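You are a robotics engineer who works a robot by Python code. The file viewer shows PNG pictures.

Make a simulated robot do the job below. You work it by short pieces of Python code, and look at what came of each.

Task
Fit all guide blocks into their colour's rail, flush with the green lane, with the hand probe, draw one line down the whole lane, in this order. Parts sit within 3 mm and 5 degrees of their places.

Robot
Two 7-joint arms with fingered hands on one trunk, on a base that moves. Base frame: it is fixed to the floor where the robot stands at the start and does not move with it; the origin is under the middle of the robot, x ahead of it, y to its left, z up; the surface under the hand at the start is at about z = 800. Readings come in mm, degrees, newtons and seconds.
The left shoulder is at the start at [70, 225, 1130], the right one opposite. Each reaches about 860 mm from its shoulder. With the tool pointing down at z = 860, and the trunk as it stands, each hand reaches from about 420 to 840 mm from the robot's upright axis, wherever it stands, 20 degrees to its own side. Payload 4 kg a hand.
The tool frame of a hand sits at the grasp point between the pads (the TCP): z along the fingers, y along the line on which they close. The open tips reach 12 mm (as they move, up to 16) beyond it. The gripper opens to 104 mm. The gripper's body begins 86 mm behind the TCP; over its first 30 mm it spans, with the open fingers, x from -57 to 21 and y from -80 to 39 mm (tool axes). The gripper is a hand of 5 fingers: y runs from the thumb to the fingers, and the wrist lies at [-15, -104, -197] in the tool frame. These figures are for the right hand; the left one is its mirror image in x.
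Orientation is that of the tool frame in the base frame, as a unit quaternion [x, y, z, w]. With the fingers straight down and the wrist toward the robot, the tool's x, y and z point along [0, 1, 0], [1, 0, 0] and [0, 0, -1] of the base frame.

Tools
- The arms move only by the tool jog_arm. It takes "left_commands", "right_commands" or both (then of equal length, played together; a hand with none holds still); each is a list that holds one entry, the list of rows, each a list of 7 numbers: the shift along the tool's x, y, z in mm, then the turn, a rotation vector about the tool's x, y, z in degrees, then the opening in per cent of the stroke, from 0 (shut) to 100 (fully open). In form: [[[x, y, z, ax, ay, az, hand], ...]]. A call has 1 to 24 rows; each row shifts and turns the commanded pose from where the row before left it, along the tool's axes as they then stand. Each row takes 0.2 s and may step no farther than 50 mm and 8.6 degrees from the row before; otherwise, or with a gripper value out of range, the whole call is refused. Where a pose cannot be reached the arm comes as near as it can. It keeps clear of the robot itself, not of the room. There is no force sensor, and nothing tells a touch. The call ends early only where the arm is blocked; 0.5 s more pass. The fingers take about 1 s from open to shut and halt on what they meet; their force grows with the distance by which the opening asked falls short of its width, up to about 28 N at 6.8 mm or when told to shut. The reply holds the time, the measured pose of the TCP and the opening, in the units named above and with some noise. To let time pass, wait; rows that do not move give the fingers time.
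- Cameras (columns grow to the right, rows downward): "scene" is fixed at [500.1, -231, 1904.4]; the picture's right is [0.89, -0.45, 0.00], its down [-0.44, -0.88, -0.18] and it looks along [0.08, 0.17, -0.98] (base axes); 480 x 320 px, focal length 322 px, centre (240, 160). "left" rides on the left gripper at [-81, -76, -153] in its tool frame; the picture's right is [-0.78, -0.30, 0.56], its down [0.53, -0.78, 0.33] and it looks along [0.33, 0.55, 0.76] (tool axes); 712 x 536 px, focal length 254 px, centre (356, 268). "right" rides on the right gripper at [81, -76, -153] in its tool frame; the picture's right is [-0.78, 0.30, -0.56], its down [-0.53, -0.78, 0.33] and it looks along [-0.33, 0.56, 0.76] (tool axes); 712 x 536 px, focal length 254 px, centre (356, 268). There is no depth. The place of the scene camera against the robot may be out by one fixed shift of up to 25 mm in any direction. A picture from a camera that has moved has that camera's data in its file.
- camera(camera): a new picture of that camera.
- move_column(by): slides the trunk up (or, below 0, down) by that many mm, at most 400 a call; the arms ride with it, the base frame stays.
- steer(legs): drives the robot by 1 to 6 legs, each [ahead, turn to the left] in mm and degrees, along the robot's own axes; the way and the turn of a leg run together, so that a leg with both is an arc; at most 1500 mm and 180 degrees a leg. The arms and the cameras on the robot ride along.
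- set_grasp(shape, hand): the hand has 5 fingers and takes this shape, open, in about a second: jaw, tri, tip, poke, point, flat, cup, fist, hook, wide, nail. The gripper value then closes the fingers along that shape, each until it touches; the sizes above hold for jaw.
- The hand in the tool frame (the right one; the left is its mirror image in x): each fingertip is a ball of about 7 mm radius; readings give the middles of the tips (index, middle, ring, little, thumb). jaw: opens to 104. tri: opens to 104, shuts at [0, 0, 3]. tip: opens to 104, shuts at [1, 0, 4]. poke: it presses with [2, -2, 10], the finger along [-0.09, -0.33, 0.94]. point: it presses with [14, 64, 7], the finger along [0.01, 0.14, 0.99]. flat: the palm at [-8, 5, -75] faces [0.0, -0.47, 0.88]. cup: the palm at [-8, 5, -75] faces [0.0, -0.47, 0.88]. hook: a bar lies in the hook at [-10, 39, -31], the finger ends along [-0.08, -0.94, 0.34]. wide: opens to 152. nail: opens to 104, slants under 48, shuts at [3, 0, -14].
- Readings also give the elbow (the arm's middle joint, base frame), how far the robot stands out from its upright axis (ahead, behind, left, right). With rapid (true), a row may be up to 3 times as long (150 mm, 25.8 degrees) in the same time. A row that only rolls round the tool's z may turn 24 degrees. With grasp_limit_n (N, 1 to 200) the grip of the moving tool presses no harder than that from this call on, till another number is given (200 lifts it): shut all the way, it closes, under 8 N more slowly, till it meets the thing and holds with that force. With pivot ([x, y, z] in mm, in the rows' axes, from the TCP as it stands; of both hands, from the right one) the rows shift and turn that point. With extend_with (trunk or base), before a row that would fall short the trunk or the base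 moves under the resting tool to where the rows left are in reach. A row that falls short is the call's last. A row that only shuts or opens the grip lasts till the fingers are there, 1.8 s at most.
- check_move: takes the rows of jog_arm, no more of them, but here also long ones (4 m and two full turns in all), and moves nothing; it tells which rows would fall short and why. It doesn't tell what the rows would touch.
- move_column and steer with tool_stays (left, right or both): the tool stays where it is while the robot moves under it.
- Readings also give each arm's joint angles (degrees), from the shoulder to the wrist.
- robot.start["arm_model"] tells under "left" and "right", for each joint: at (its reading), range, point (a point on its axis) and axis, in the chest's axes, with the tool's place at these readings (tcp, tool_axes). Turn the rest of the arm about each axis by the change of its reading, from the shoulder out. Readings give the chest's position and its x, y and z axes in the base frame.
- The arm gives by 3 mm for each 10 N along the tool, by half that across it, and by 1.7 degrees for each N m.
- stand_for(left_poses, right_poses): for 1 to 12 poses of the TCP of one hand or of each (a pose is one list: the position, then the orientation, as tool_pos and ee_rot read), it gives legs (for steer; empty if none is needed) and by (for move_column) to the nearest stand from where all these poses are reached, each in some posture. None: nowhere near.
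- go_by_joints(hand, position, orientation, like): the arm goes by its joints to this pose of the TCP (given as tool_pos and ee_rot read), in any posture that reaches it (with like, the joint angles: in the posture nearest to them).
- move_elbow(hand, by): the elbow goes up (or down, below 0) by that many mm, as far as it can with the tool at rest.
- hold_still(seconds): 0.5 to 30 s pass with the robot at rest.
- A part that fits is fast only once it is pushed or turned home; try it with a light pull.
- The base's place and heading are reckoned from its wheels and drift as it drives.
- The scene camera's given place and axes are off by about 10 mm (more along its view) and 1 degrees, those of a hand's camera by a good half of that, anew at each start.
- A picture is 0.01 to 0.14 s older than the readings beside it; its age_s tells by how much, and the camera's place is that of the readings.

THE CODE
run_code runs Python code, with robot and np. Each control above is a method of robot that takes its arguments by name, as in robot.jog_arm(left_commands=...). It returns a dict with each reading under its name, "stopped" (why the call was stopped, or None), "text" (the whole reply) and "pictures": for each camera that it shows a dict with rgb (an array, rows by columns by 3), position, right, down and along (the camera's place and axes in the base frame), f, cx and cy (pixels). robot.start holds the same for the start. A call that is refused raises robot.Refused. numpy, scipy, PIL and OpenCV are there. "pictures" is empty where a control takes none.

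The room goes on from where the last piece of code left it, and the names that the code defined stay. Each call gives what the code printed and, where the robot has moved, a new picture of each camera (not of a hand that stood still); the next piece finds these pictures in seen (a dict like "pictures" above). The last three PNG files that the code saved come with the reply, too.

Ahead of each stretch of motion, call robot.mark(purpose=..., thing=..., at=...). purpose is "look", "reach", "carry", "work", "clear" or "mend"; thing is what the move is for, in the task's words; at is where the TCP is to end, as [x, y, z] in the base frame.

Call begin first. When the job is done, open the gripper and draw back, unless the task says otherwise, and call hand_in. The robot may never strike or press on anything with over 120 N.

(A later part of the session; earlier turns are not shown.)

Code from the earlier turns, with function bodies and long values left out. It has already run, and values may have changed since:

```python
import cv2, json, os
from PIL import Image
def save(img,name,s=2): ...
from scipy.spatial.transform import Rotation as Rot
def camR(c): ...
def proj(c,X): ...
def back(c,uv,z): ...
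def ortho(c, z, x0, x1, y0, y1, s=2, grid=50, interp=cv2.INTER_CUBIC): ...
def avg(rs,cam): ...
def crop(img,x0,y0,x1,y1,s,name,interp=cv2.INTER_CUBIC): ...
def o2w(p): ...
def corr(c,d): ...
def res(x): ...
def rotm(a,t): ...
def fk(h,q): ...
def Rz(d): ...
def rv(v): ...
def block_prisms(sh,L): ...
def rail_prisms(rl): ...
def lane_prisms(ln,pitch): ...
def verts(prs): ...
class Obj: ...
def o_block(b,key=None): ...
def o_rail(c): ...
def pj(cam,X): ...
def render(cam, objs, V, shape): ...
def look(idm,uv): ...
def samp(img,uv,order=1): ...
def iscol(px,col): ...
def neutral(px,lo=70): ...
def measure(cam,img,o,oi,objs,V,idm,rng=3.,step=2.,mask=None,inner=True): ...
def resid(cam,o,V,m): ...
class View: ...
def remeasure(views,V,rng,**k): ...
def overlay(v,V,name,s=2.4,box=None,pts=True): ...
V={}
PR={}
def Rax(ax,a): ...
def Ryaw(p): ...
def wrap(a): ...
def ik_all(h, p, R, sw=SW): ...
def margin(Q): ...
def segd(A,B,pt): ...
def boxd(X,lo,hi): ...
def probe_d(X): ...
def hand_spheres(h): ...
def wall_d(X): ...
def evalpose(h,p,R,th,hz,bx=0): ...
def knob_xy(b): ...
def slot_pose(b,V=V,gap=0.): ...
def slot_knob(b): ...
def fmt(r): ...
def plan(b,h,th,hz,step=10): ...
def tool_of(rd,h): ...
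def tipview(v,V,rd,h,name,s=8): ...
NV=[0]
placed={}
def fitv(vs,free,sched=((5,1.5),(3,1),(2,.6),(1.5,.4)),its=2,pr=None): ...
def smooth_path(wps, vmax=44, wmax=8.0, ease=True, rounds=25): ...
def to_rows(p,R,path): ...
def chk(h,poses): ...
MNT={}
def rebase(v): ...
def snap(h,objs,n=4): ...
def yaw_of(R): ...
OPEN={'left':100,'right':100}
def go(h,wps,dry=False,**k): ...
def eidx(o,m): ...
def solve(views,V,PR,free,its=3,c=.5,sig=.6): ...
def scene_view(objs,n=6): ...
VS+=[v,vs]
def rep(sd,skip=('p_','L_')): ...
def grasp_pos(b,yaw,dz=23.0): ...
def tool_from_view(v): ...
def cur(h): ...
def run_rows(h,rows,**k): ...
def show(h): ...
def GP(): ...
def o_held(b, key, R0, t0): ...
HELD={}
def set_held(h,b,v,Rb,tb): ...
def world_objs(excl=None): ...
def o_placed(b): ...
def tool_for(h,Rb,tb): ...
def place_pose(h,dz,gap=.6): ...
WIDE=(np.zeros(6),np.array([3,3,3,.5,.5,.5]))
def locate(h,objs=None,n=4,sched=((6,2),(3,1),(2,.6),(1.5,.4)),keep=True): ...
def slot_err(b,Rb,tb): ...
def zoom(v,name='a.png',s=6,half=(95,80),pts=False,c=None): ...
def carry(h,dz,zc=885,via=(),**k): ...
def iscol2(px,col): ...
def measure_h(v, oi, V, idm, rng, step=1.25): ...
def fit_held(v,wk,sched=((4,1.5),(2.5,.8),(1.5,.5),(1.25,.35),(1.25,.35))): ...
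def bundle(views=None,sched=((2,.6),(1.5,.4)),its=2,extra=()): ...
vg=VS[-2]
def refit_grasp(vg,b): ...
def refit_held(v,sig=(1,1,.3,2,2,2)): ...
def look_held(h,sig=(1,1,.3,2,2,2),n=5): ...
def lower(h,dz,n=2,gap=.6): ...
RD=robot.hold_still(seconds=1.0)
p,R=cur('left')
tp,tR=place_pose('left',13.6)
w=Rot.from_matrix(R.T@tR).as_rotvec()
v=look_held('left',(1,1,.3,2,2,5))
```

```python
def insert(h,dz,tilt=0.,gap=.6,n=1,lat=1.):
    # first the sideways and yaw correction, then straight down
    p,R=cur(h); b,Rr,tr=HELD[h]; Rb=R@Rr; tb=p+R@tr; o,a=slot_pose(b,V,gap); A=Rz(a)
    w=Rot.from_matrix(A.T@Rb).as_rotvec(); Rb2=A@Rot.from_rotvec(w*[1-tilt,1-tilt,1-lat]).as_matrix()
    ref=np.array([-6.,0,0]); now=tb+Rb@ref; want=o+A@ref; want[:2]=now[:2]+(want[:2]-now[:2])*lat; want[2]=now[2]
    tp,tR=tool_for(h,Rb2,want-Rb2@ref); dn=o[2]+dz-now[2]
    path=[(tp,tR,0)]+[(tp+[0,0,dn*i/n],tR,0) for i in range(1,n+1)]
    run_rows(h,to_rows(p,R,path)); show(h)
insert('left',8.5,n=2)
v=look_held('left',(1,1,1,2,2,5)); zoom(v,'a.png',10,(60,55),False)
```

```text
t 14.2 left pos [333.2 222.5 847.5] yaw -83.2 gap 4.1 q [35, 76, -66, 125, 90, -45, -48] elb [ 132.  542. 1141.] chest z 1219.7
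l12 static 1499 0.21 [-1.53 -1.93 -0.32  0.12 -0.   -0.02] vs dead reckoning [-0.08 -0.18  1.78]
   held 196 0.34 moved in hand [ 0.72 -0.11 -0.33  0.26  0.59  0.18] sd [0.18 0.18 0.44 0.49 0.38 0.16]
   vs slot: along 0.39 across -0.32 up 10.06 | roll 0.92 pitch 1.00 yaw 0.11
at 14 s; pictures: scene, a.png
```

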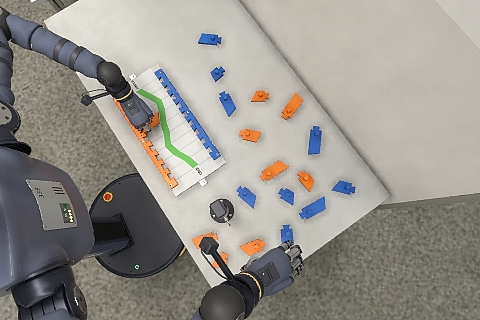

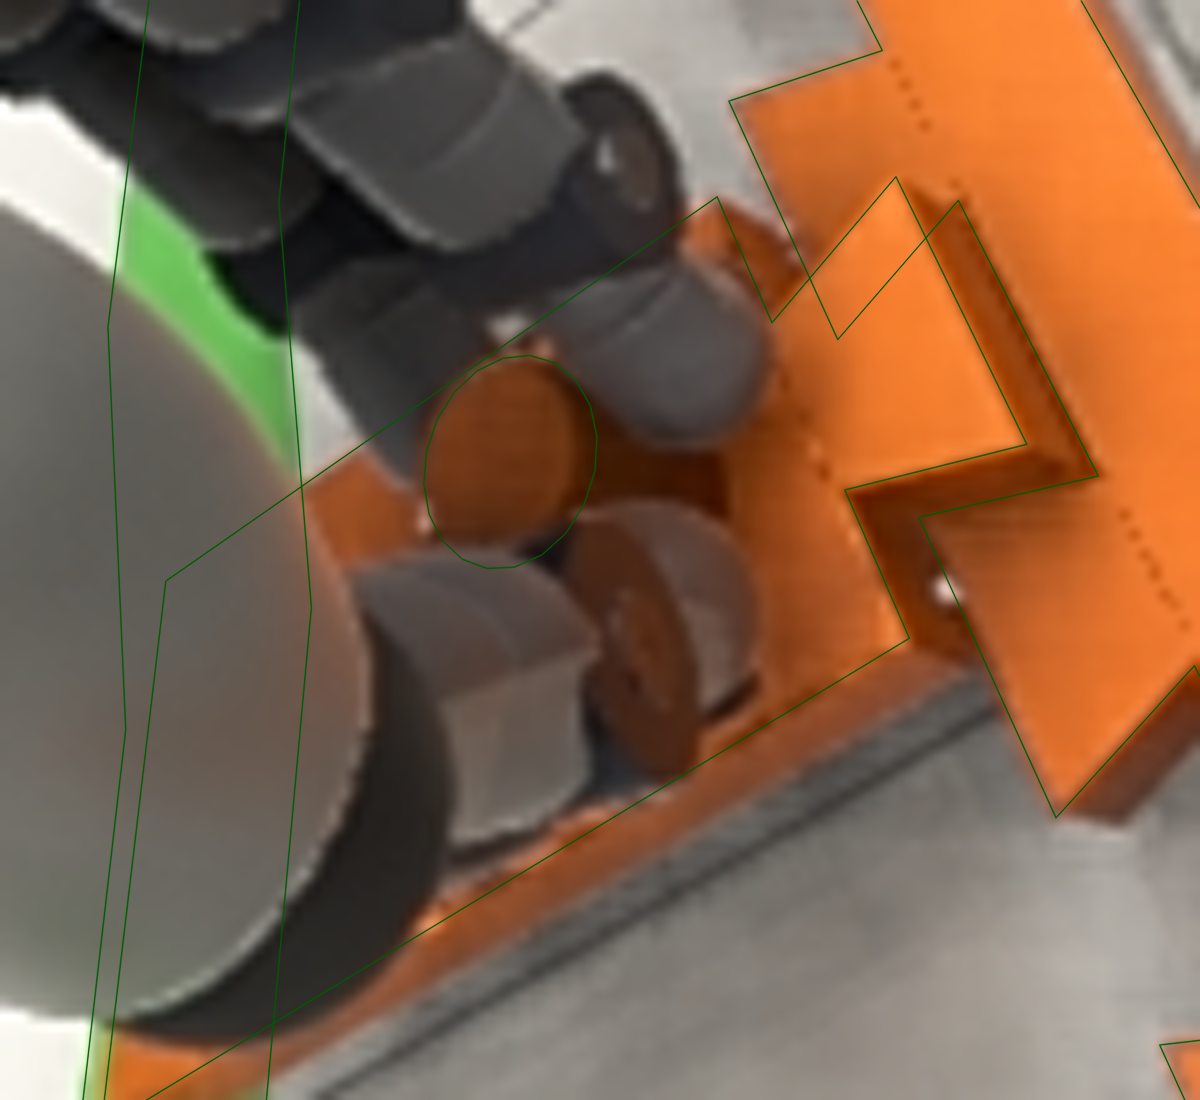

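```python
hv=[w for w in VS if w.objs[-1].deps[0][:2]=='w_']
refit_grasp(vg,'O1'); G0=HELD['left']
# bias test on the grasp picture
p,R=tool_from_view(vg); keep=vg.objs[-1]; V['wt']=np.zeros(6); vg.objs[-1]=o_held('O1','wt',R@G0[1],p+R@G0[2]); PR['wt']=(np.zeros(6),np.array([2,2,2,3,3,3.]))
r=fit_held(vg,'wt'); print('bias test',V['wt'],r[0]['wt']); vg.objs[-1]=keep
for w in hv:
    HELD['left']=G0; print(w.name)
    if w is not hv[0]:
        b,Rr,tr=G0; Q=rv([0,0,-6.5]); g=tr+Rr@GP(); HELD['left']=(b,Q@Rr,g+Q@(tr-g))
    refit_held(w,(1,1,.05,.7,.7,5))
def zoom2(v,name,s=14,half=(36,36),c=(382,312)):
    x0,y0=c[0]-half[0],c[1]-half[1]
    im=cv2.resize(np.clip((v.img[y0:y0+2*half[1],x0:x0+2*half[0]]/255)**.7*255,0,255).astype(np.uint8),None,fx=s,fy=s,interpolation=cv2.INTER_CUBIC); raw=im.copy(); cam=v.cam(V)
    for o in v.objs:
        if o.col=='G': continue
        prs,R,t=o.fn(V); poly,z0,z1=prs[0]
        for z,col in ((z1,(0,90,0)),(z0,(0,0,255))) if o is v.objs[-1] else ((z1,(255,255,255)),):
            X=np.c_[poly,np.full(len(poly),z)]@R.T+t
            if ((X-cam[1])@cam[0][:,2]).min()<15: continue
            cv2.polylines(im,[np.round(((pj(cam,X)-[x0,y0])*s-.5)*16).astype(np.int32)],True,col,1,cv2.LINE_AA,4)
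    Image.fromarray(np.hstack([raw,im])).save(name)
zoom2(hv[-2],'a.png',12); zoom2(hv[-1],'b.png',12)
```

```text
grasp (121, np.float64(0.14568259270196848)) [531.78 319.23  70.45] [0.06 0.04 0.15]
bias test [ 0.71  0.07 -1.11  0.7   0.37  0.06] [0.3  0.13 0.53 0.34 0.48 0.2 ]
l7
   held 154 0.25 moved in hand [ 0.38 -0.07 -0.01  0.42  0.32 -0.65] sd [0.07 0.11 0.05 0.41 0.32 0.17]
   vs slot: along -0.98 across -0.27 up 21.00 | roll 0.55 pitch 0.12 yaw -0.72
l8
   held 193 0.21 moved in hand [-0.09 -0.39 -0.01 -0.63  0.64 -0.19] sd [0.07 0.09 0.05 0.34 0.23 0.1 ]
   vs slot: along 0.40 across -2.80 up 13.03 | roll -1.81 pitch 0.48 yaw 6.81
l9
   held 194 0.21 moved in hand [-0.09 -0.39 -0.01 -0.62  0.65 -0.19] sd [0.07 0.09 0.05 0.34 0.23 0.1 ]
   vs slot: along 0.40 across -2.80 up 13.03 | roll -1.81 pitch 0.48 yaw 6.81
l10
   held 196 0.23 moved in hand [-0.05 -0.4  -0.01 -0.86  0.55 -0.46] sd [0.08 0.09 0.05 0.34 0.24 0.1 ]
   vs slot: along 0.50 across -2.76 up 13.07 | roll -2.06 pitch 0.46 yaw 6.54
l11
   held 158 0.24 moved in hand [ 0.05 -0.55 -0.01 -0.57  0.8  -0.65] sd [0.08 0.11 0.05 0.44 0.25 0.11]
   vs slot: along 0.24 across 0.46 up 13.58 | roll -0.03 pitch 0.70 yaw -0.27
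l12
   held 193 0.31 moved in hand [ 0.59 -0.54 -0.01 -0.16  1.12 -0.51] sd [0.07 0.11 0.05 0.42 0.34 0.13]
   vs slot: along -0.09 across 0.22 up 11.49 | roll 0.37 pitch 0.98 yaw -0.05
at 14 s; pictures: a.png, b.png
```

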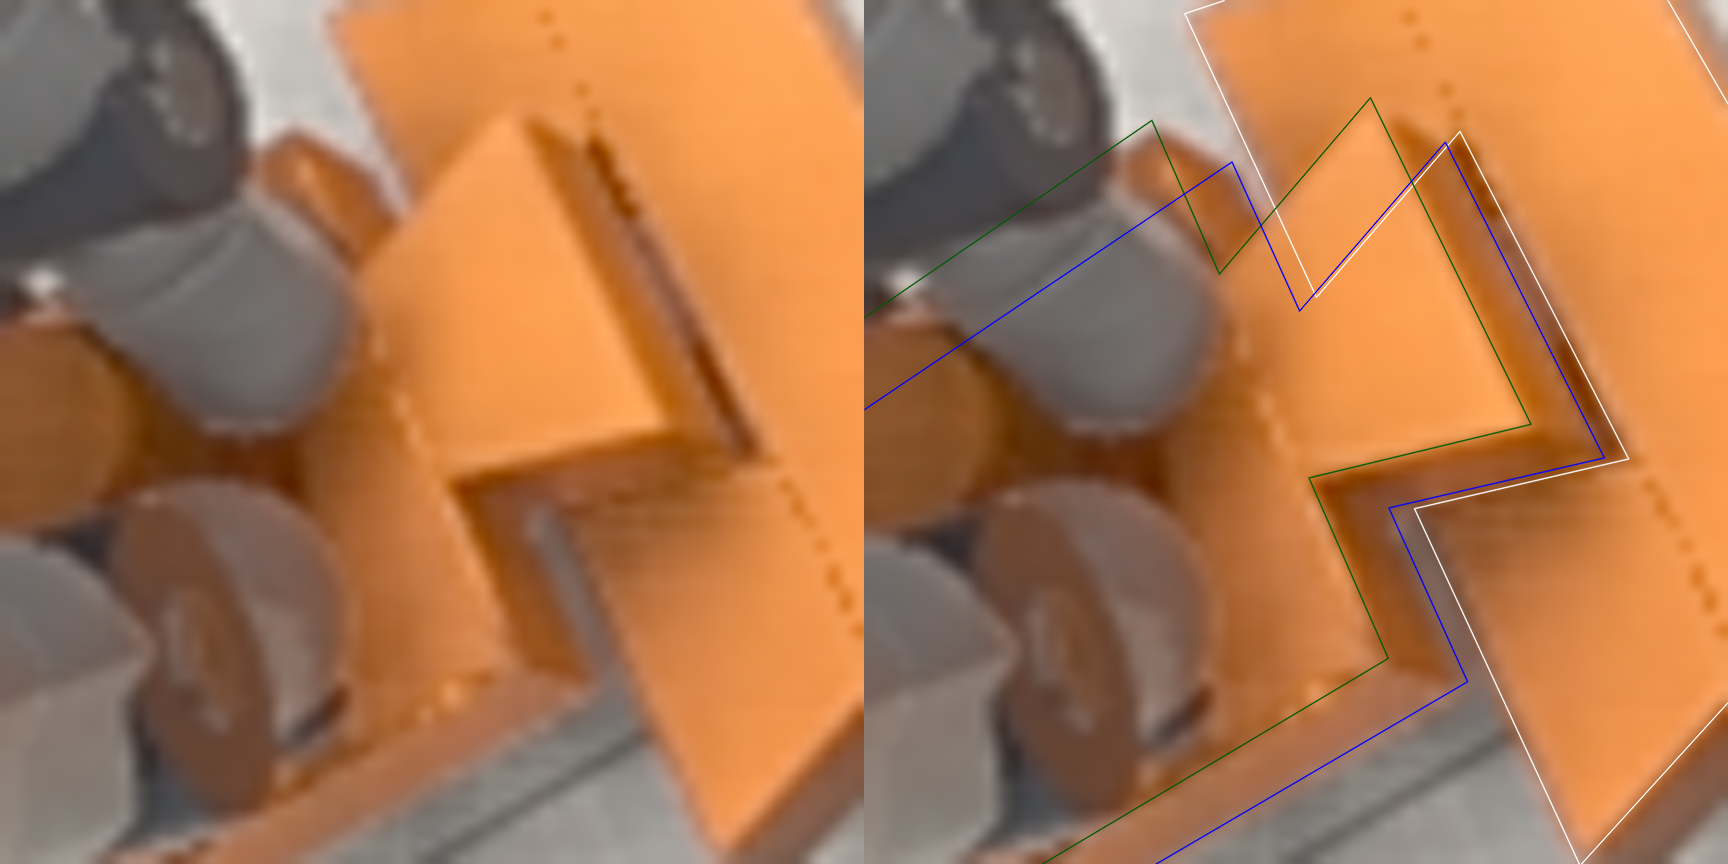

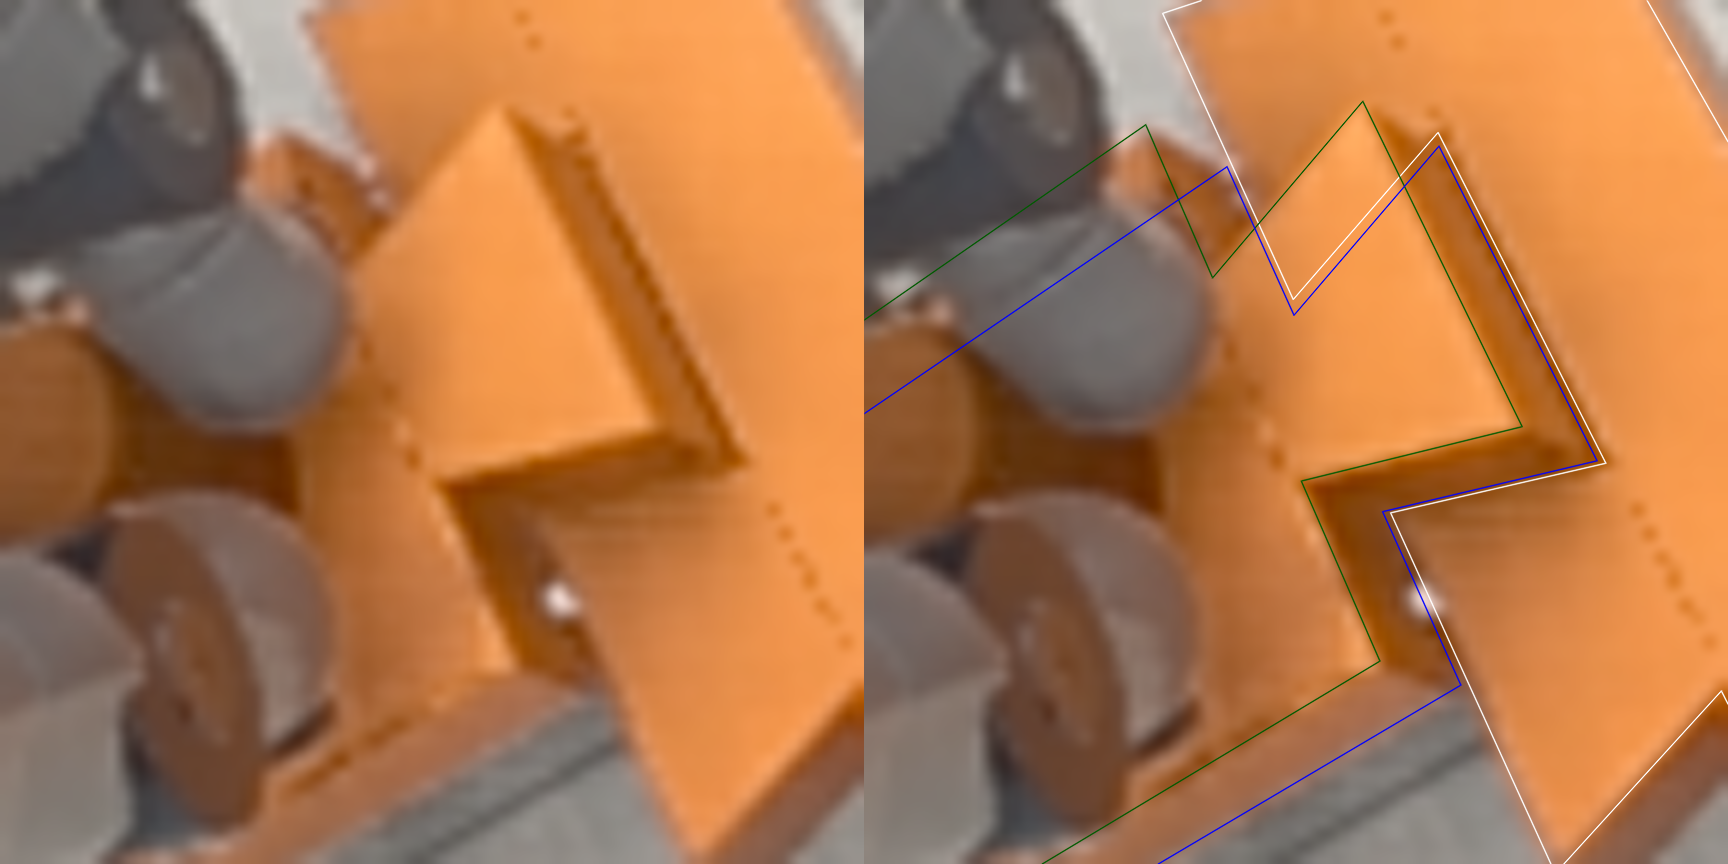

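```python
GR={'left':G0}
def look_held(h,sig=(1,1,.05,.7,.7,5),n=5):
    b,Rr,tr=HELD[h]; objs=world_objs(); v=snap(h,objs,n); key='v_'+v.name
    V['w0']=np.zeros(6); v.objs=objs+[None]
    for rng,c in ((6,2),(3,1),(2,.6),(1.5,.4)):
        p,R=tool_from_view(v); v.objs[-1]=o_held(b,'w0',R@Rr,p+R@tr)
        remeasure([v],V,rng); v.meas.pop(len(objs),None); sd,n1,e1=solve([v],V,{key:WIDE},[key],2,c)
    v.dr=tool_from_view(v)[0]-cur(h)[0]
    print(v.name,'static',n1,round(e1,2),V[key],'vs dead reckoning',v.dr)
    # anchor height and tilt to the grasp picture; keep the last sideways place and yaw as the first guess
    _,R0,t0=GR[h]; w=Rot.from_matrix(Rr@R0.T).as_rotvec(); Q=Rot.from_rotvec([0,0,w[2]]).as_matrix(); g=tr+Rr@GP(); g[2]=(t0+R0@GP())[2]
    HELD[h]=(b,Q@R0,g-Q@R0@GP())
    v.err=refit_held(v,sig); VS.append(v)
    return v
def slot_rows(h,steps,opening=0):
    # steps: (along,across,up,yaw) increments in the slot's axes
    p,R=cur(h); A=Rz(slot_pose(HELD[h][0])[1]); path=[]; q=p.copy(); Q=R.copy()
    for s in steps:
        q=q+A@np.array(s[:3],float)
        if len(s)>3: Q=Rz(s[3])@Q
        path.append((q.copy(),Q.copy(),opening))
    run_rows(h,to_rows(p,R,path)); show(h)
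slot_rows('left',[(0,0,2.5),(0.1,-0.55,0),(0,0,-1.5),(0,0,-2.5)])
v=look_held('left'); zoom2(v,'a.png',12)
```

```text
t 15.3 left pos [331.3 219.8 843.2] yaw -83.2 gap 4.1 q [34, 76, -66, 125, 90, -44, -48] elb [ 134.  541. 1141.] chest z 1219.7
l13 static 1508 0.2 [ 0.61 -0.26  1.15  0.13  0.02  0.03] vs dead reckoning [-0.04 -0.71 -1.3 ]
   held 198 0.16 moved in hand [ 0.13  0.14 -0.01 -0.27  1.22 -1.05] sd [0.06 0.1  0.05 0.38 0.23 0.11]
   vs slot: along -0.04 across -0.67 up 8.72 | roll 0.25 pitch 1.13 yaw -1.12
at 15 s; pictures: scene, a.png
```

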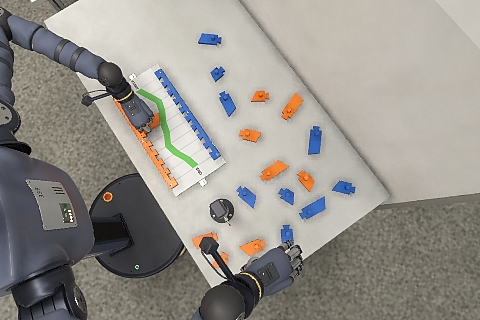

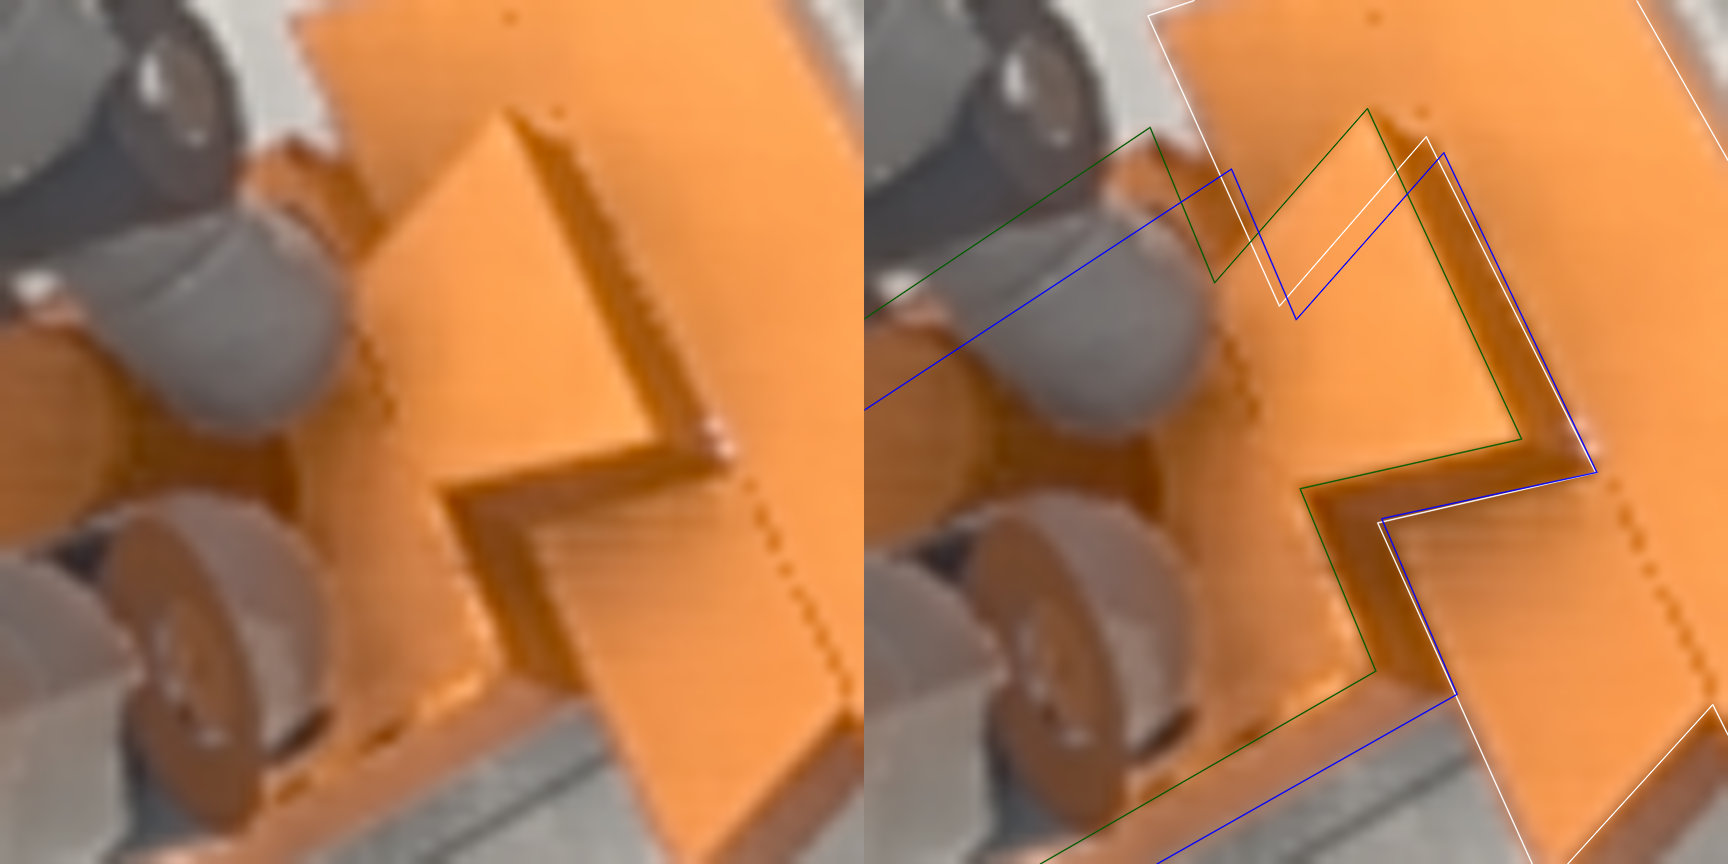

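```python
slot_rows('left',[(0,0.35,-3,0.5),(0,0.15,-3.5,0.3),(0,0,-3)])
v=look_held('left'); zoom2(v,'a.png',12)
```

```text
t 16.3 left pos [332.8 220.6 835.3] yaw -82.5 gap 4.2 q [34, 75, -66, 124, 88, -43, -47] elb [ 133.  537. 1138.] chest z 1219.8
l14 static 1550 0.21 [-0.8  -0.5   0.92  0.09 -0.08  0.05] vs dead reckoning [0.43 0.3  1.43]
   held 74 0.42 moved in hand [-0.04 -0.55 -0.01  0.04  0.39 -0.04] sd [0.44 0.16 0.05 0.47 0.45 0.23]
   vs slot: along 0.72 across -0.47 up 0.36 | roll 0.73 pitch -0.01 yaw -0.33
at 16 s; pictures: scene, left, a.png
```

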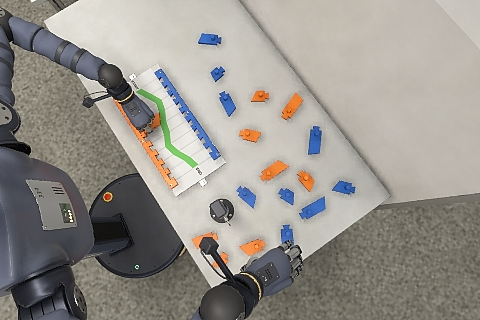

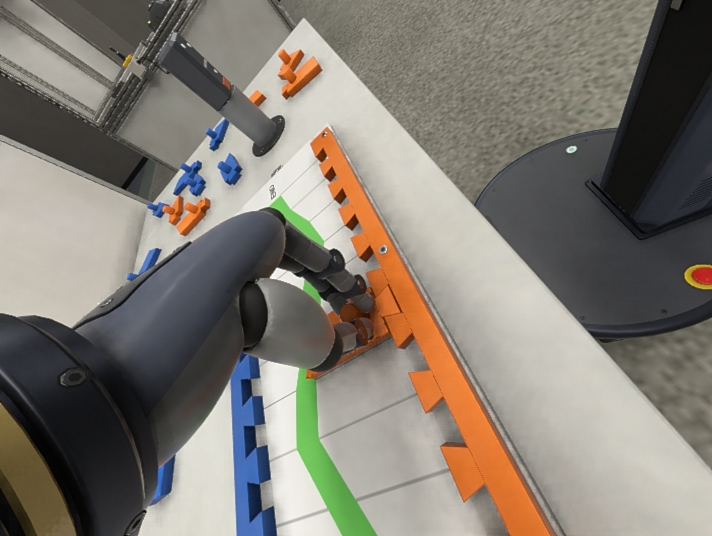

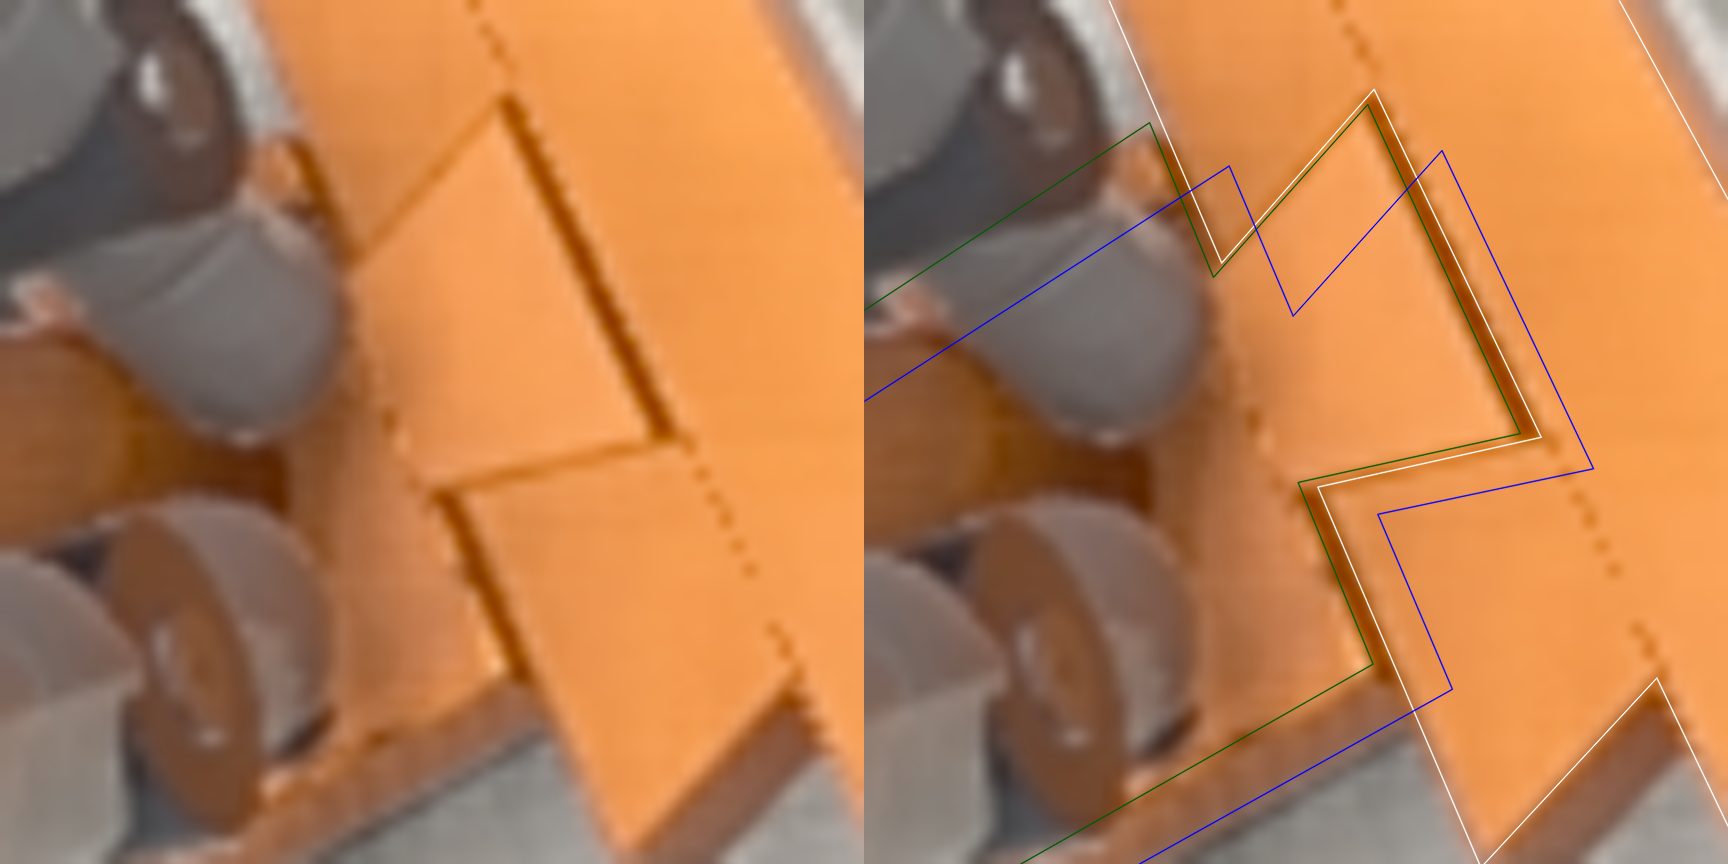

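```python
im=vg.img; hm=np.zeros(im.shape[:2],np.uint8)
polyh=np.array([(0,536),(0,316),(75,327),(190,238),(262,207),(283,215),(302,228),(330,247),(345,257),(357,273),(366,280),(368,291),(375,298),(374,306),(368,311),(359,308),(356,318),(366,319),(374,327),(374,338),(366,346),(343,352),(338,365),(325,372),(300,368),(245,350),(190,420),(158,465),(158,536)])
cv2.fillPoly(hm,[polyh],1); hm=cv2.dilate(hm,np.ones((3,3),np.uint8)).astype(bool)
cv2.imwrite('/tmp/x.png',hm*255)
def vis_score(b,rel,h='left'):
    # rel = tool yaw - block yaw ; returns sd of the dovetail's place (mm) and of the yaw (deg)
    L=V['L_'+b] if h=='left' else V['L_'+b][::-1]; rel=rel if h=='left' else -rel
    prs=block_prisms(V['blk'],L); Rt=Ryaw(rel); pt=np.array([15.4,0,23.5])-Rt@[1.4,-1,0]
    cam=(Rt@MNT['left'][1],pt+Rt@MNT['left'][0],254.,356.,268.); poly,_,T=prs[0]; n=len(poly)
    d=np.roll(poly,-1,0)-poly; ff=((cam[1][:2]-poly)*np.stack([d[:,1],-d[:,0]],1)).sum(1)>0; J=[]
    for i in range(n):
        for z in ([0,T] if ff[i] else [T]):
            A=np.r_[poly[i],z]; Bq=np.r_[poly[(i+1)%n],z]; ua,ub=pj(cam,A),pj(cam,Bq); l=np.linalg.norm(ub-ua); N=np.array([-(ub-ua)[1],(ub-ua)[0]])/l
            for t in np.arange(1.5,l-1.5,1.25)/l:
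                X=A+(Bq-A)*t; u=pj(cam,X)
                if hm[int(u[1]),int(u[0])]: continue
                r=X-[-7,0,0]; D=[np.array([1.,0,0]),np.array([0,1.,0])]+[np.cross(a,r)*np.pi/180 for a in np.eye(3)]
                J.append([(pj(cam,X+.01*e)-u)@N/.01 for e in D])
    J=np.array(J).reshape(-1,5); C=np.linalg.inv(J.T@J/.6**2+np.diag([.25,.25,1/.7**2,1/.7**2,.04]))
    return np.sqrt(C[0,0]+C[1,1]),np.sqrt(C[4,4])
rels=np.arange(-180,180,15); print('rel   ',*['%4d'%a for a in rels])
VIS={}
for b in ('O9','O4','O3'):
    s=np.array([vis_score(b,a) for a in rels]); print(b,'pos',*['%4.2f'%a for a in s[:,0]]); print(b,'yaw',*['%4.2f'%a for a in s[:,1]])
for b in ('B1','B2','B3','O4','O2'):
    d=float(wrap(slot_pose(b)[1]-V['p_'+b][2])); print(b,knob_xy(b),slot_knob(b),round(d))
```

```text
rel    -180 -165 -150 -135 -120 -105  -90  -75  -60  -45  -30  -15    0   15   30   45   60   75   90  105  120  135  150  165
O9 pos 0.22 0.18 0.16 0.17 0.13 0.12 0.11 0.09 0.10 0.12 0.10 0.09 0.11 0.12 0.15 0.19 0.23 0.18 0.21 0.23 0.29 0.40 0.29 0.25
O9 yaw 0.27 0.23 0.21 0.30 0.26 0.25 0.20 0.19 0.25 0.34 0.23 0.17 0.20 0.22 0.29 0.34 0.35 0.21 0.21 0.21 0.29 0.41 0.33 0.29
O4 pos 0.15 0.16 0.13 0.13 0.11 0.11 0.10 0.09 0.10 0.12 0.10 0.09 0.10 0.11 0.12 0.13 0.13 0.15 0.18 0.20 0.23 0.31 0.20 0.18
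O4 yaw 0.14 0.21 0.21 0.19 0.17 0.16 0.16 0.17 0.25 0.34 0.23 0.16 0.16 0.16 0.16 0.20 0.18 0.18 0.18 0.17 0.19 0.23 0.14 0.13
O3 pos 0.11 0.10 0.11 0.11 0.10 0.10 0.09 0.09 0.10 0.12 0.10 0.09 0.09 0.10 0.11 0.12 0.12 0.10 0.11 0.12 0.14 0.19 0.12 0.11
O3 yaw 0.12 0.14 0.11 0.09 0.08 0.08 0.08 0.17 0.26 0.35 0.24 0.12 0.09 0.08 0.09 0.11 0.14 0.13 0.11 0.09 0.08 0.10 0.07 0.08
B1 [697.7  428.33] [454.73 198.16] 41
B2 [650.13 296.25] [443.38 277.36] -7
B3 [634.92 190.7 ] [471.76  79.37] -82
O4 [646.72  34.89] [338.6  181.52] 48
O2 [754.81 144.83] [344.27 141.92] -146
at 16 s; pictures: x.png
```

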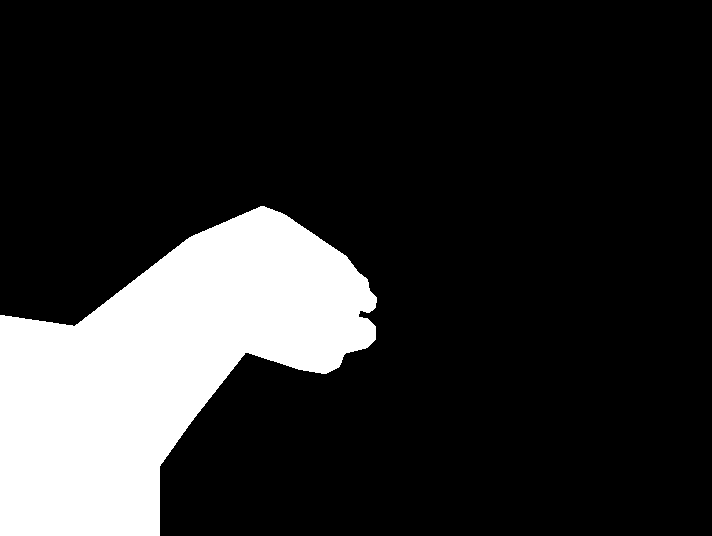

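```python
NAME={'O':'orange guide block','B':'blue guide block'}
def sx(h): return 1 if h=='left' else -1
KOFF=[0.5,-0.5]
def grasp_pos(h,b,yaw,dz=23.0):
    return np.r_[knob_xy(b),V['zt'][0]+dz]-Ryaw(yaw)@[KOFF[0]*sx(h),KOFF[1],0]
def release(h):
    b=HELD[h][0]; p,R=cur(h)
    robot.mark(purpose="clear",thing=NAME[b[0]],at=(p+[0,0,26]).tolist())
    _,Rr,tr=HELD[h]; o,a=slot_pose(b,V,.6); V['q_'+b]=np.array([0,0,float(wrap(np.degrees(np.arctan2((R@Rr)[1,0],(R@Rr)[0,0]))-a))]); PR['q_'+b]=(np.zeros(3),np.array([.7,.7,2]))
    placed[b]=True; HELD.pop(h)
    return [(p,R,20),(p+R@[0,-1.,-6],R,20)]
def travel_path(h,p,R,o0,tp,ty,o1,zc=885,via=(),dy=None,up=20,vmax=42):
    y0=yaw_of(R); dy=float(wrap(ty-y0)) if dy is None else dy
    d=tp-p; d[2]=0; D=np.linalg.norm(d); u=d/D; a=min(45,D/3)
    pts=[p+[0,0,up],np.r_[(p+u*a/4)[:2],max(zc-12,p[2]+up+2)]]+([np.array(q,float) for q in via] or [np.r_[(p+u*a)[:2],zc],np.r_[(tp-u*a)[:2],zc]])+[np.r_[(tp-u*8)[:2],max(zc-10,tp[2]+6)],tp]
    s=np.r_[0,0,np.cumsum([np.linalg.norm((pts[i+1]-pts[i])[:2]) for i in range(1,len(pts)-1)])]; s=s/s[-1]
    return smooth_path([(p,R,o0)]+[(q,Ryaw(y0+dy*f) if f>0 else R,o0+(o1-o0)*min(1,2*f)) for q,f in zip(pts,s)],vmax=vmax)
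def clearance(h,path):
    HS=hand_spheres(h); a=[];w=[]
    for q,Q,o in path:
        X=q+HS[:,:3]@Q.T; a.append((probe_d(X)-HS[:,3]).min()); w.append((wall_d(X)-HS[:,3]).min())
    return round(min(a)),round(min(w))
def check_path(h,path,start=None):
    p,R=start or cur(h); sub=path if len(path)<=24 else [path[i] for i in np.unique(np.round(np.linspace(0,len(path)-1,24)).astype(int))]
    return robot.check_move(**{h+'_commands':[to_rows(p,R,sub)]})['text'].split('\n')[0]
def play(h,path,minclr=12,**k):
    t=check_path(h,path); c=clearance(h,path)
    if 'every row' not in t or min(c)<minclr: raise Exception('not played: %d rows, %s, clearance %s'%(len(path),t,c))
    p,R=cur(h); rows=to_rows(p,R,path); n=int(np.ceil(len(rows)/24)); m=int(np.ceil(len(rows)/n))
    for i in range(0,len(rows),m):
        r=run_rows(h,rows[i:i+m],**k)
        if r['stopped']: raise Exception('stopped '+str(r['stopped']))
    print(len(rows),'rows, clearance probe/wall',c); show(h)
def preview(h,b,yaw,dy=None,dy2=None):
    # whole pick-and-place as long rows
    p,R=cur(h); g=grasp_pos(h,b,yaw); d=float(wrap(slot_pose(b)[1]-V['p_'+b][2])) if dy2 is None else dy2; k=np.r_[slot_knob(b),V['brd'][3]+23]
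    y0=yaw_of(R); d1=float(wrap(yaw-y0)) if dy is None else dy; p1=np.r_[p[:2],max(p[2],885)]; g1=np.r_[g[:2],885]; k1=np.r_[k[:2],885]
    path=[(p1,R,30)]+[(p1+(g1-p1)*f,Ryaw(y0+d1*f),30) for f in np.linspace(0,1,6)[1:]]+[(g,Ryaw(yaw),30),(g1,Ryaw(yaw),30)]+[(g1+(k1-g1)*f,Ryaw(yaw+d*f),30) for f in np.linspace(0,1,9)[1:]]+[(k,Ryaw(yaw+d),30)]
    print(b,'pick',yaw,'place',round(yaw+d),'clr',clearance(h,path),check_path(h,path)[:330])
def to_pre(h,b,yaw,hover=32,**k):
    g=grasp_pos(h,b,yaw); pre=[]; p,R=cur(h); o0=OPEN[h]
    if h in HELD:
        sv=HELD[h]; p2=p+R@[0,-1.,-6]; path=travel_path(h,p2,R,20,g+[0,0,hover],yaw,32,**k)
        t=check_path(h,path); c=clearance(h,path)
        if 'every row' not in t or min(c)<12: raise Exception('not played: %s %s'%(t,c))
        pre=release(h); run_rows(h,to_rows(p,R,pre[:1])); path=pre[1:]+path
    else: path=travel_path(h,p,R,o0,g+[0,0,hover],yaw,32,**k)
    robot.mark(purpose="reach",thing=NAME[b[0]],at=g.tolist()); play(h,path)
    v=locate(h); qs=[o.deps[0] for oi,o in enumerate(v.objs) if o.deps[0][:2]=='q_' and oi in v.meas and len(v.meas[oi]['I'])>25]
    old=V['p_'+b].copy(); fitv([w for w in VS[-1:]],['p_'+b]+qs,((4,1.5),(2,.6),(1.5,.4)),pr={**PR,'p_'+b:(old,np.array([2,2,2.]))}); print('block moved',V['p_'+b]-old,{q:V[q].round(2).tolist() for q in qs})
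    return v
for y in (-40,-20,-10): preview('left','O4',y)
v=to_pre('left','O4',-20)
```

```text
O4 pick -40 place 8 clr (151, 186) left hand would fall short: row 16 (row 16: joint 4 at its end (1 is at the shoulder); short by 25.0 mm and 4.0 degrees; another posture of the arm reaches the last pose; with extend_with the robot looks for a place from which the rows are in reach)
O4 pick -20 place 28 clr (126, 188) left hand would fall short: row 16 (row 16: joint 4, 6 at its end (1 is at the shoulder); short by 6.0 mm and 1.0 degrees; another posture of the arm reaches the last pose; with extend_with the robot looks for a place from which the rows are in reach)
O4 pick -10 place 38 clr (120, 191) every row is in reach
12 rows, clearance probe/wall (132, 188)
t 20.7 left pos [647.4  37.1 860.8] yaw -19.8 gap 30.9 q [56, 18, -64, 76, 36, -62, 33] elb [ 342.  310. 1045.] chest z 1219.7
l15 n,err (1378, np.float64(0.217)) pose corr [ 0.27  0.96 -0.48 -0.   -0.1  -0.06]
block moved [-0.16  0.1   0.06] {}
at 21 s; pictures: scene, left
```

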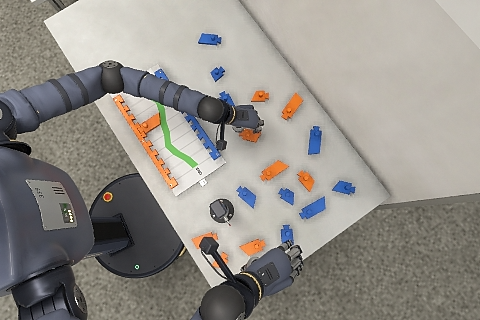

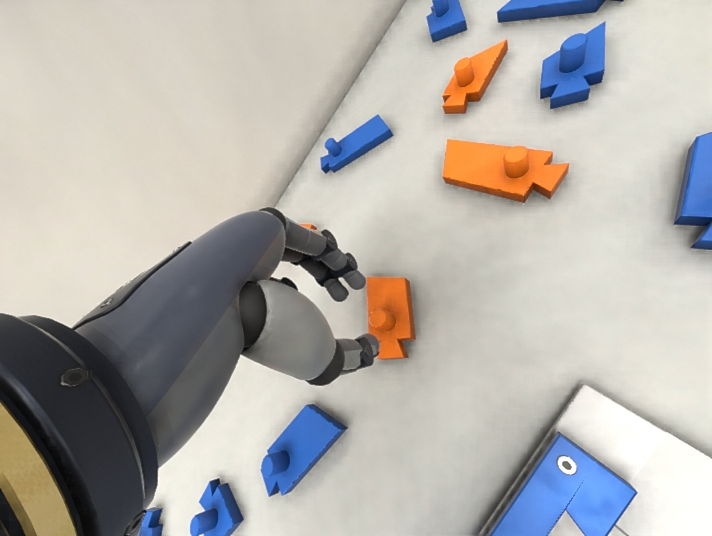

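```python
for y in (-5,5,15,30):
    preview('left','O4',y)
    e=evalpose('left',np.r_[slot_knob('O4'),836],Ryaw(y+48),0,90); print(e)
```

```text
O4 pick -5 place 43 clr (119, 187) every row is in reach
(np.float64(12.685385249962792), array([  84.34,   29.3 , -131.8 ,  135.31, -140.29,   99.56,  -18.36]), array([ 362.31,  373.52, 1177.63]))
O4 pick 5 place 53 clr (118, 187) every row is in reach
(np.float64(14.824336614474248), array([  84.93,   26.74, -130.31,  132.69, -131.75,  100.18,   -9.96]), array([ 369.25,  359.86, 1180.44]))
O4 pick 15 place 63 clr (121, 187) every row is in reach
(np.float64(14.960017936529027), array([  85.36,   25.02, -128.75,  129.81, -123.77,  100.04,   -2.59]), array([ 373.61,  350.45, 1182.82]))
O4 pick 30 place 78 clr (119, 187) left hand would fall short: row 16, 17 (row 16: joint 6, 7 at its end (1 is at the shoulder); short by 31.0 mm and 5.0 degrees; the last pose is in reach with the trunk moved by -50.0 mm; with extend_with the robot looks for a place from which the rows are in reach)
(np.float64(15.9985419643221), array([  85.78,   23.74, -126.5 ,  125.24, -112.97,   99.  ,    6.93]), array([ 376.84,  343.13, 1185.41]))
at 21 s; pictures: scene
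```

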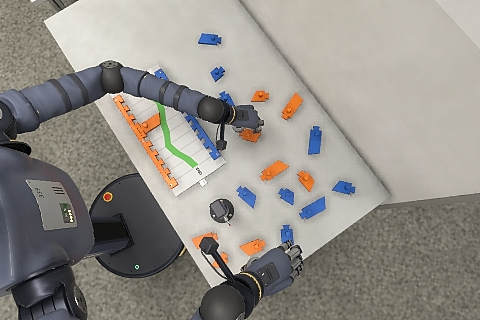

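```python
def grasp(h,b,yaw,force=15):
    p,R=cur(h); g=grasp_pos(h,b,yaw); dy=abs(wrap(yaw-yaw_of(R)))
    robot.mark(purpose="reach",thing=NAME[b[0]],at=g.tolist())
    path=smooth_path([(p,R,OPEN[h]),(g+[0,0,17],Ryaw(yaw),32),(g,Ryaw(yaw),32)],vmax=18)
    t=check_path(h,path)
    if 'every row' not in t: raise Exception(t)
    rows=to_rows(p,R,path)+[[0,0,0,0,0,0,0]]
    run_rows(h,rows,grasp_limit_n=force); show(h); print(RD[h+'_fingertips'][0],RD[h+'_fingertips'][1],RD[h+'_fingertips'][4])
    key='p_'+b+'g'; V[key]=V['p_'+b].copy(); PR[key]=(V[key].copy(),np.array([3,3,8.]))
    objs=world_objs(b)+[o_block(b,key)]; v=snap(h,objs,5); vk='v_'+v.name
    for rng,c in ((6,2),(3,1),(2,.6),(1.5,.4)):
        remeasure([v],V,rng); v.meas.pop(len(objs)-1,None); sd,n1,e1=solve([v],V,{vk:WIDE},[vk],2,c)
    fitv([v],[key],((6,2),(4,1.5))); print(v.name,'static',n1,round(e1,2),V[vk],'vs dead reckoning',tool_from_view(v)[0]-cur(h)[0])
    refit_grasp(v,b); GR[h]=HELD[h]; VS.append(v); _,Rr,tr=HELD[h]
    print('   shifted by',V[key]-V['p_'+b],'knob in tool',tr+Rr@GP()); return v
vg=grasp('left','O4',0); zoom(vg,'a.png',8,(70,60),True)
```

```text
t 22.8 left pos [646.8  32.9 824.9] yaw -0.1 gap 16.2 q [52, 12, -65, 72, 20, -68, 57] elb [ 333.  279. 1025.] chest z 1219.8
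[-8.8, 10.7, 3.8] [8.6, 12.1, 4.4] [0.3, -20.7, 3.5]
l16 static 995 0.19 [-0.42 -0.62 -0.43  0.04 -0.12 -0.02] vs dead reckoning [-0.49 -1.95 -1.79]
grasp (186, np.float64(0.2658907869354848)) [629.93  44.19 -39.67] [0.06 0.05 0.1 ]
   shifted by [-4.85 -0.74  0.46] knob in tool [ 1.79 -4.8   0.71]
at 23 s; pictures: scene, left, a.png
```

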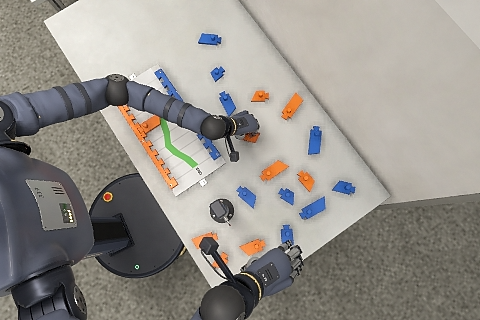

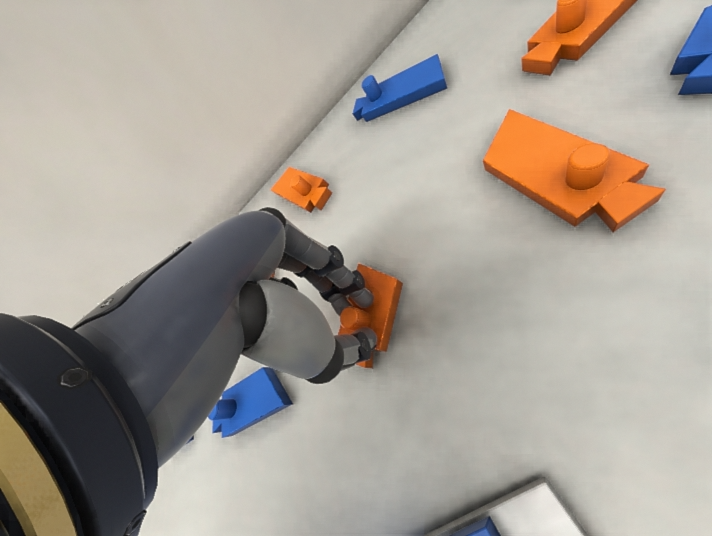

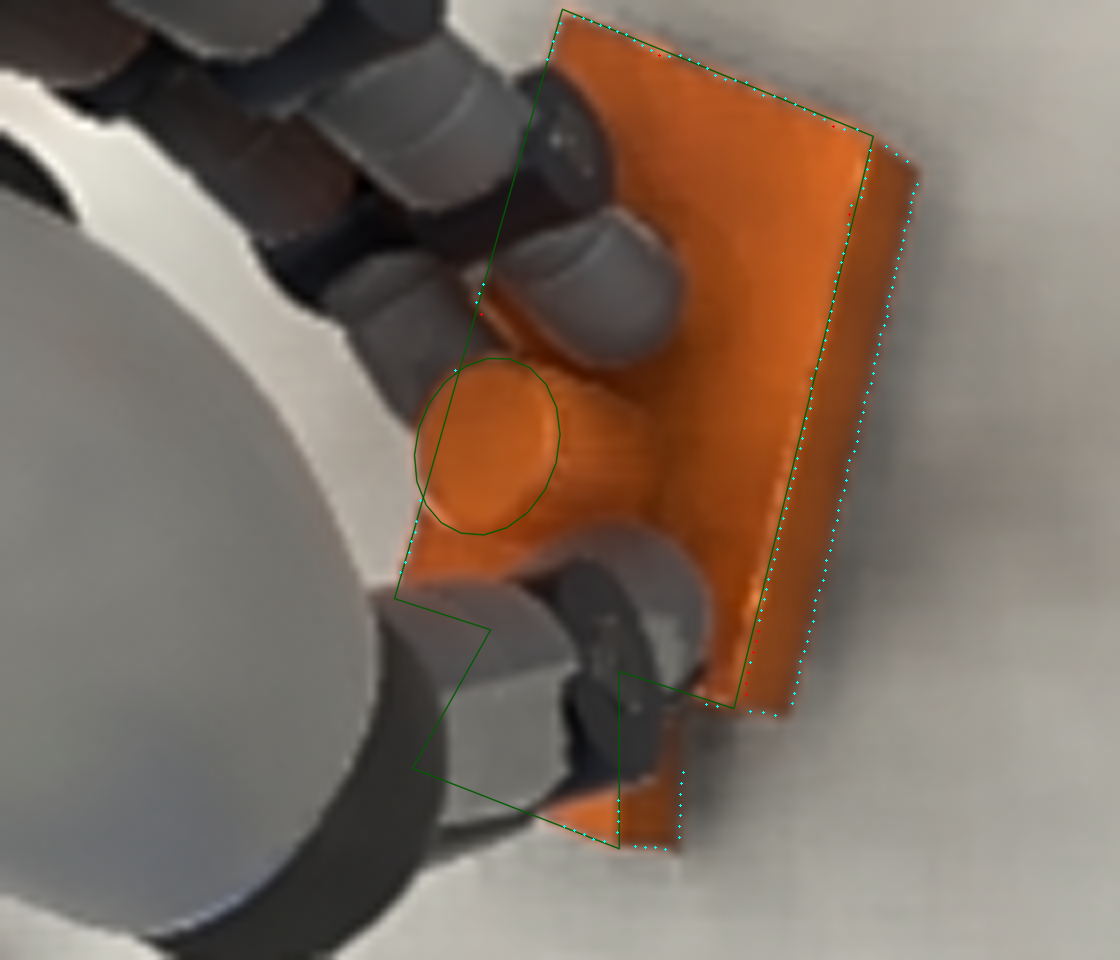

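```python
def after_close(h,b,start=None):
    show(h); print(RD[h+'_fingertips'][0],RD[h+'_fingertips'][1],RD[h+'_fingertips'][4]); HELD.pop(h,None)
    NV[0]+=1; key='p_%sg%d'%(b,NV[0]); V[key]=np.array(V['p_'+b] if start is None else start).copy(); PR[key]=(V[key].copy(),np.array([3,3,8.]))
    objs=world_objs(b)+[o_block(b,key)]; v=snap(h,objs,5); vk='v_'+v.name
    for rng,c in ((6,2),(3,1),(2,.6),(1.5,.4)):
        remeasure([v],V,rng); v.meas.pop(len(objs)-1,None); sd,n1,e1=solve([v],V,{vk:WIDE},[vk],2,c)
    fitv([v],[key],((7,2),(4,1.5))); print(v.name,'static',n1,round(e1,2),V[vk],'vs dead reckoning',tool_from_view(v)[0]-cur(h)[0])
    r=fit_held(v,key); set_held(h,b,v,Rz(V[key][2]),np.r_[V[key][:2],V['zt'][0]]); GR[h]=HELD[h]; VS.append(v); _,Rr,tr=HELD[h]; v.key=key
    print('   fit',r[1],round(r[2],2),'shifted by',V[key]-V['p_'+b],'knob in tool',tr+Rr@GP()); return v
robot.mark(purpose="mend",thing="orange guide block",at=(cur('left')[0]+[0,0,3]).tolist())
run_rows('left',[[0,0,-3.2,0,0,0,0],[0,0,0,0,0,0,0],[0,0,0,0,0,0,0]])
vg=after_close('left','O4',V['p_O4g']); zoom(vg,'a.png',8,(70,60),True)
```

```text
t 24.1 left pos [646.3  32.4 826. ] yaw -0.1 gap 6.6 q [52, 13, -65, 72, 21, -69, 56] elb [ 332.  282. 1031.] chest z 1219.8
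[-8.0, 2.8, 2.7] [8.8, 6.9, 4.3] [0.0, -17.2, 2.7]
l18 static 1008 0.21 [ 0.61  0.82  0.9   0.03 -0.06 -0.02] vs dead reckoning [ 0.48  0.86 -0.85]
   fit 193 0.33 shifted by [-4.04  1.54  1.9 ] knob in tool [ 3.51 -4.2   3.08]
at 24 s; pictures: scene, left, a.png
```

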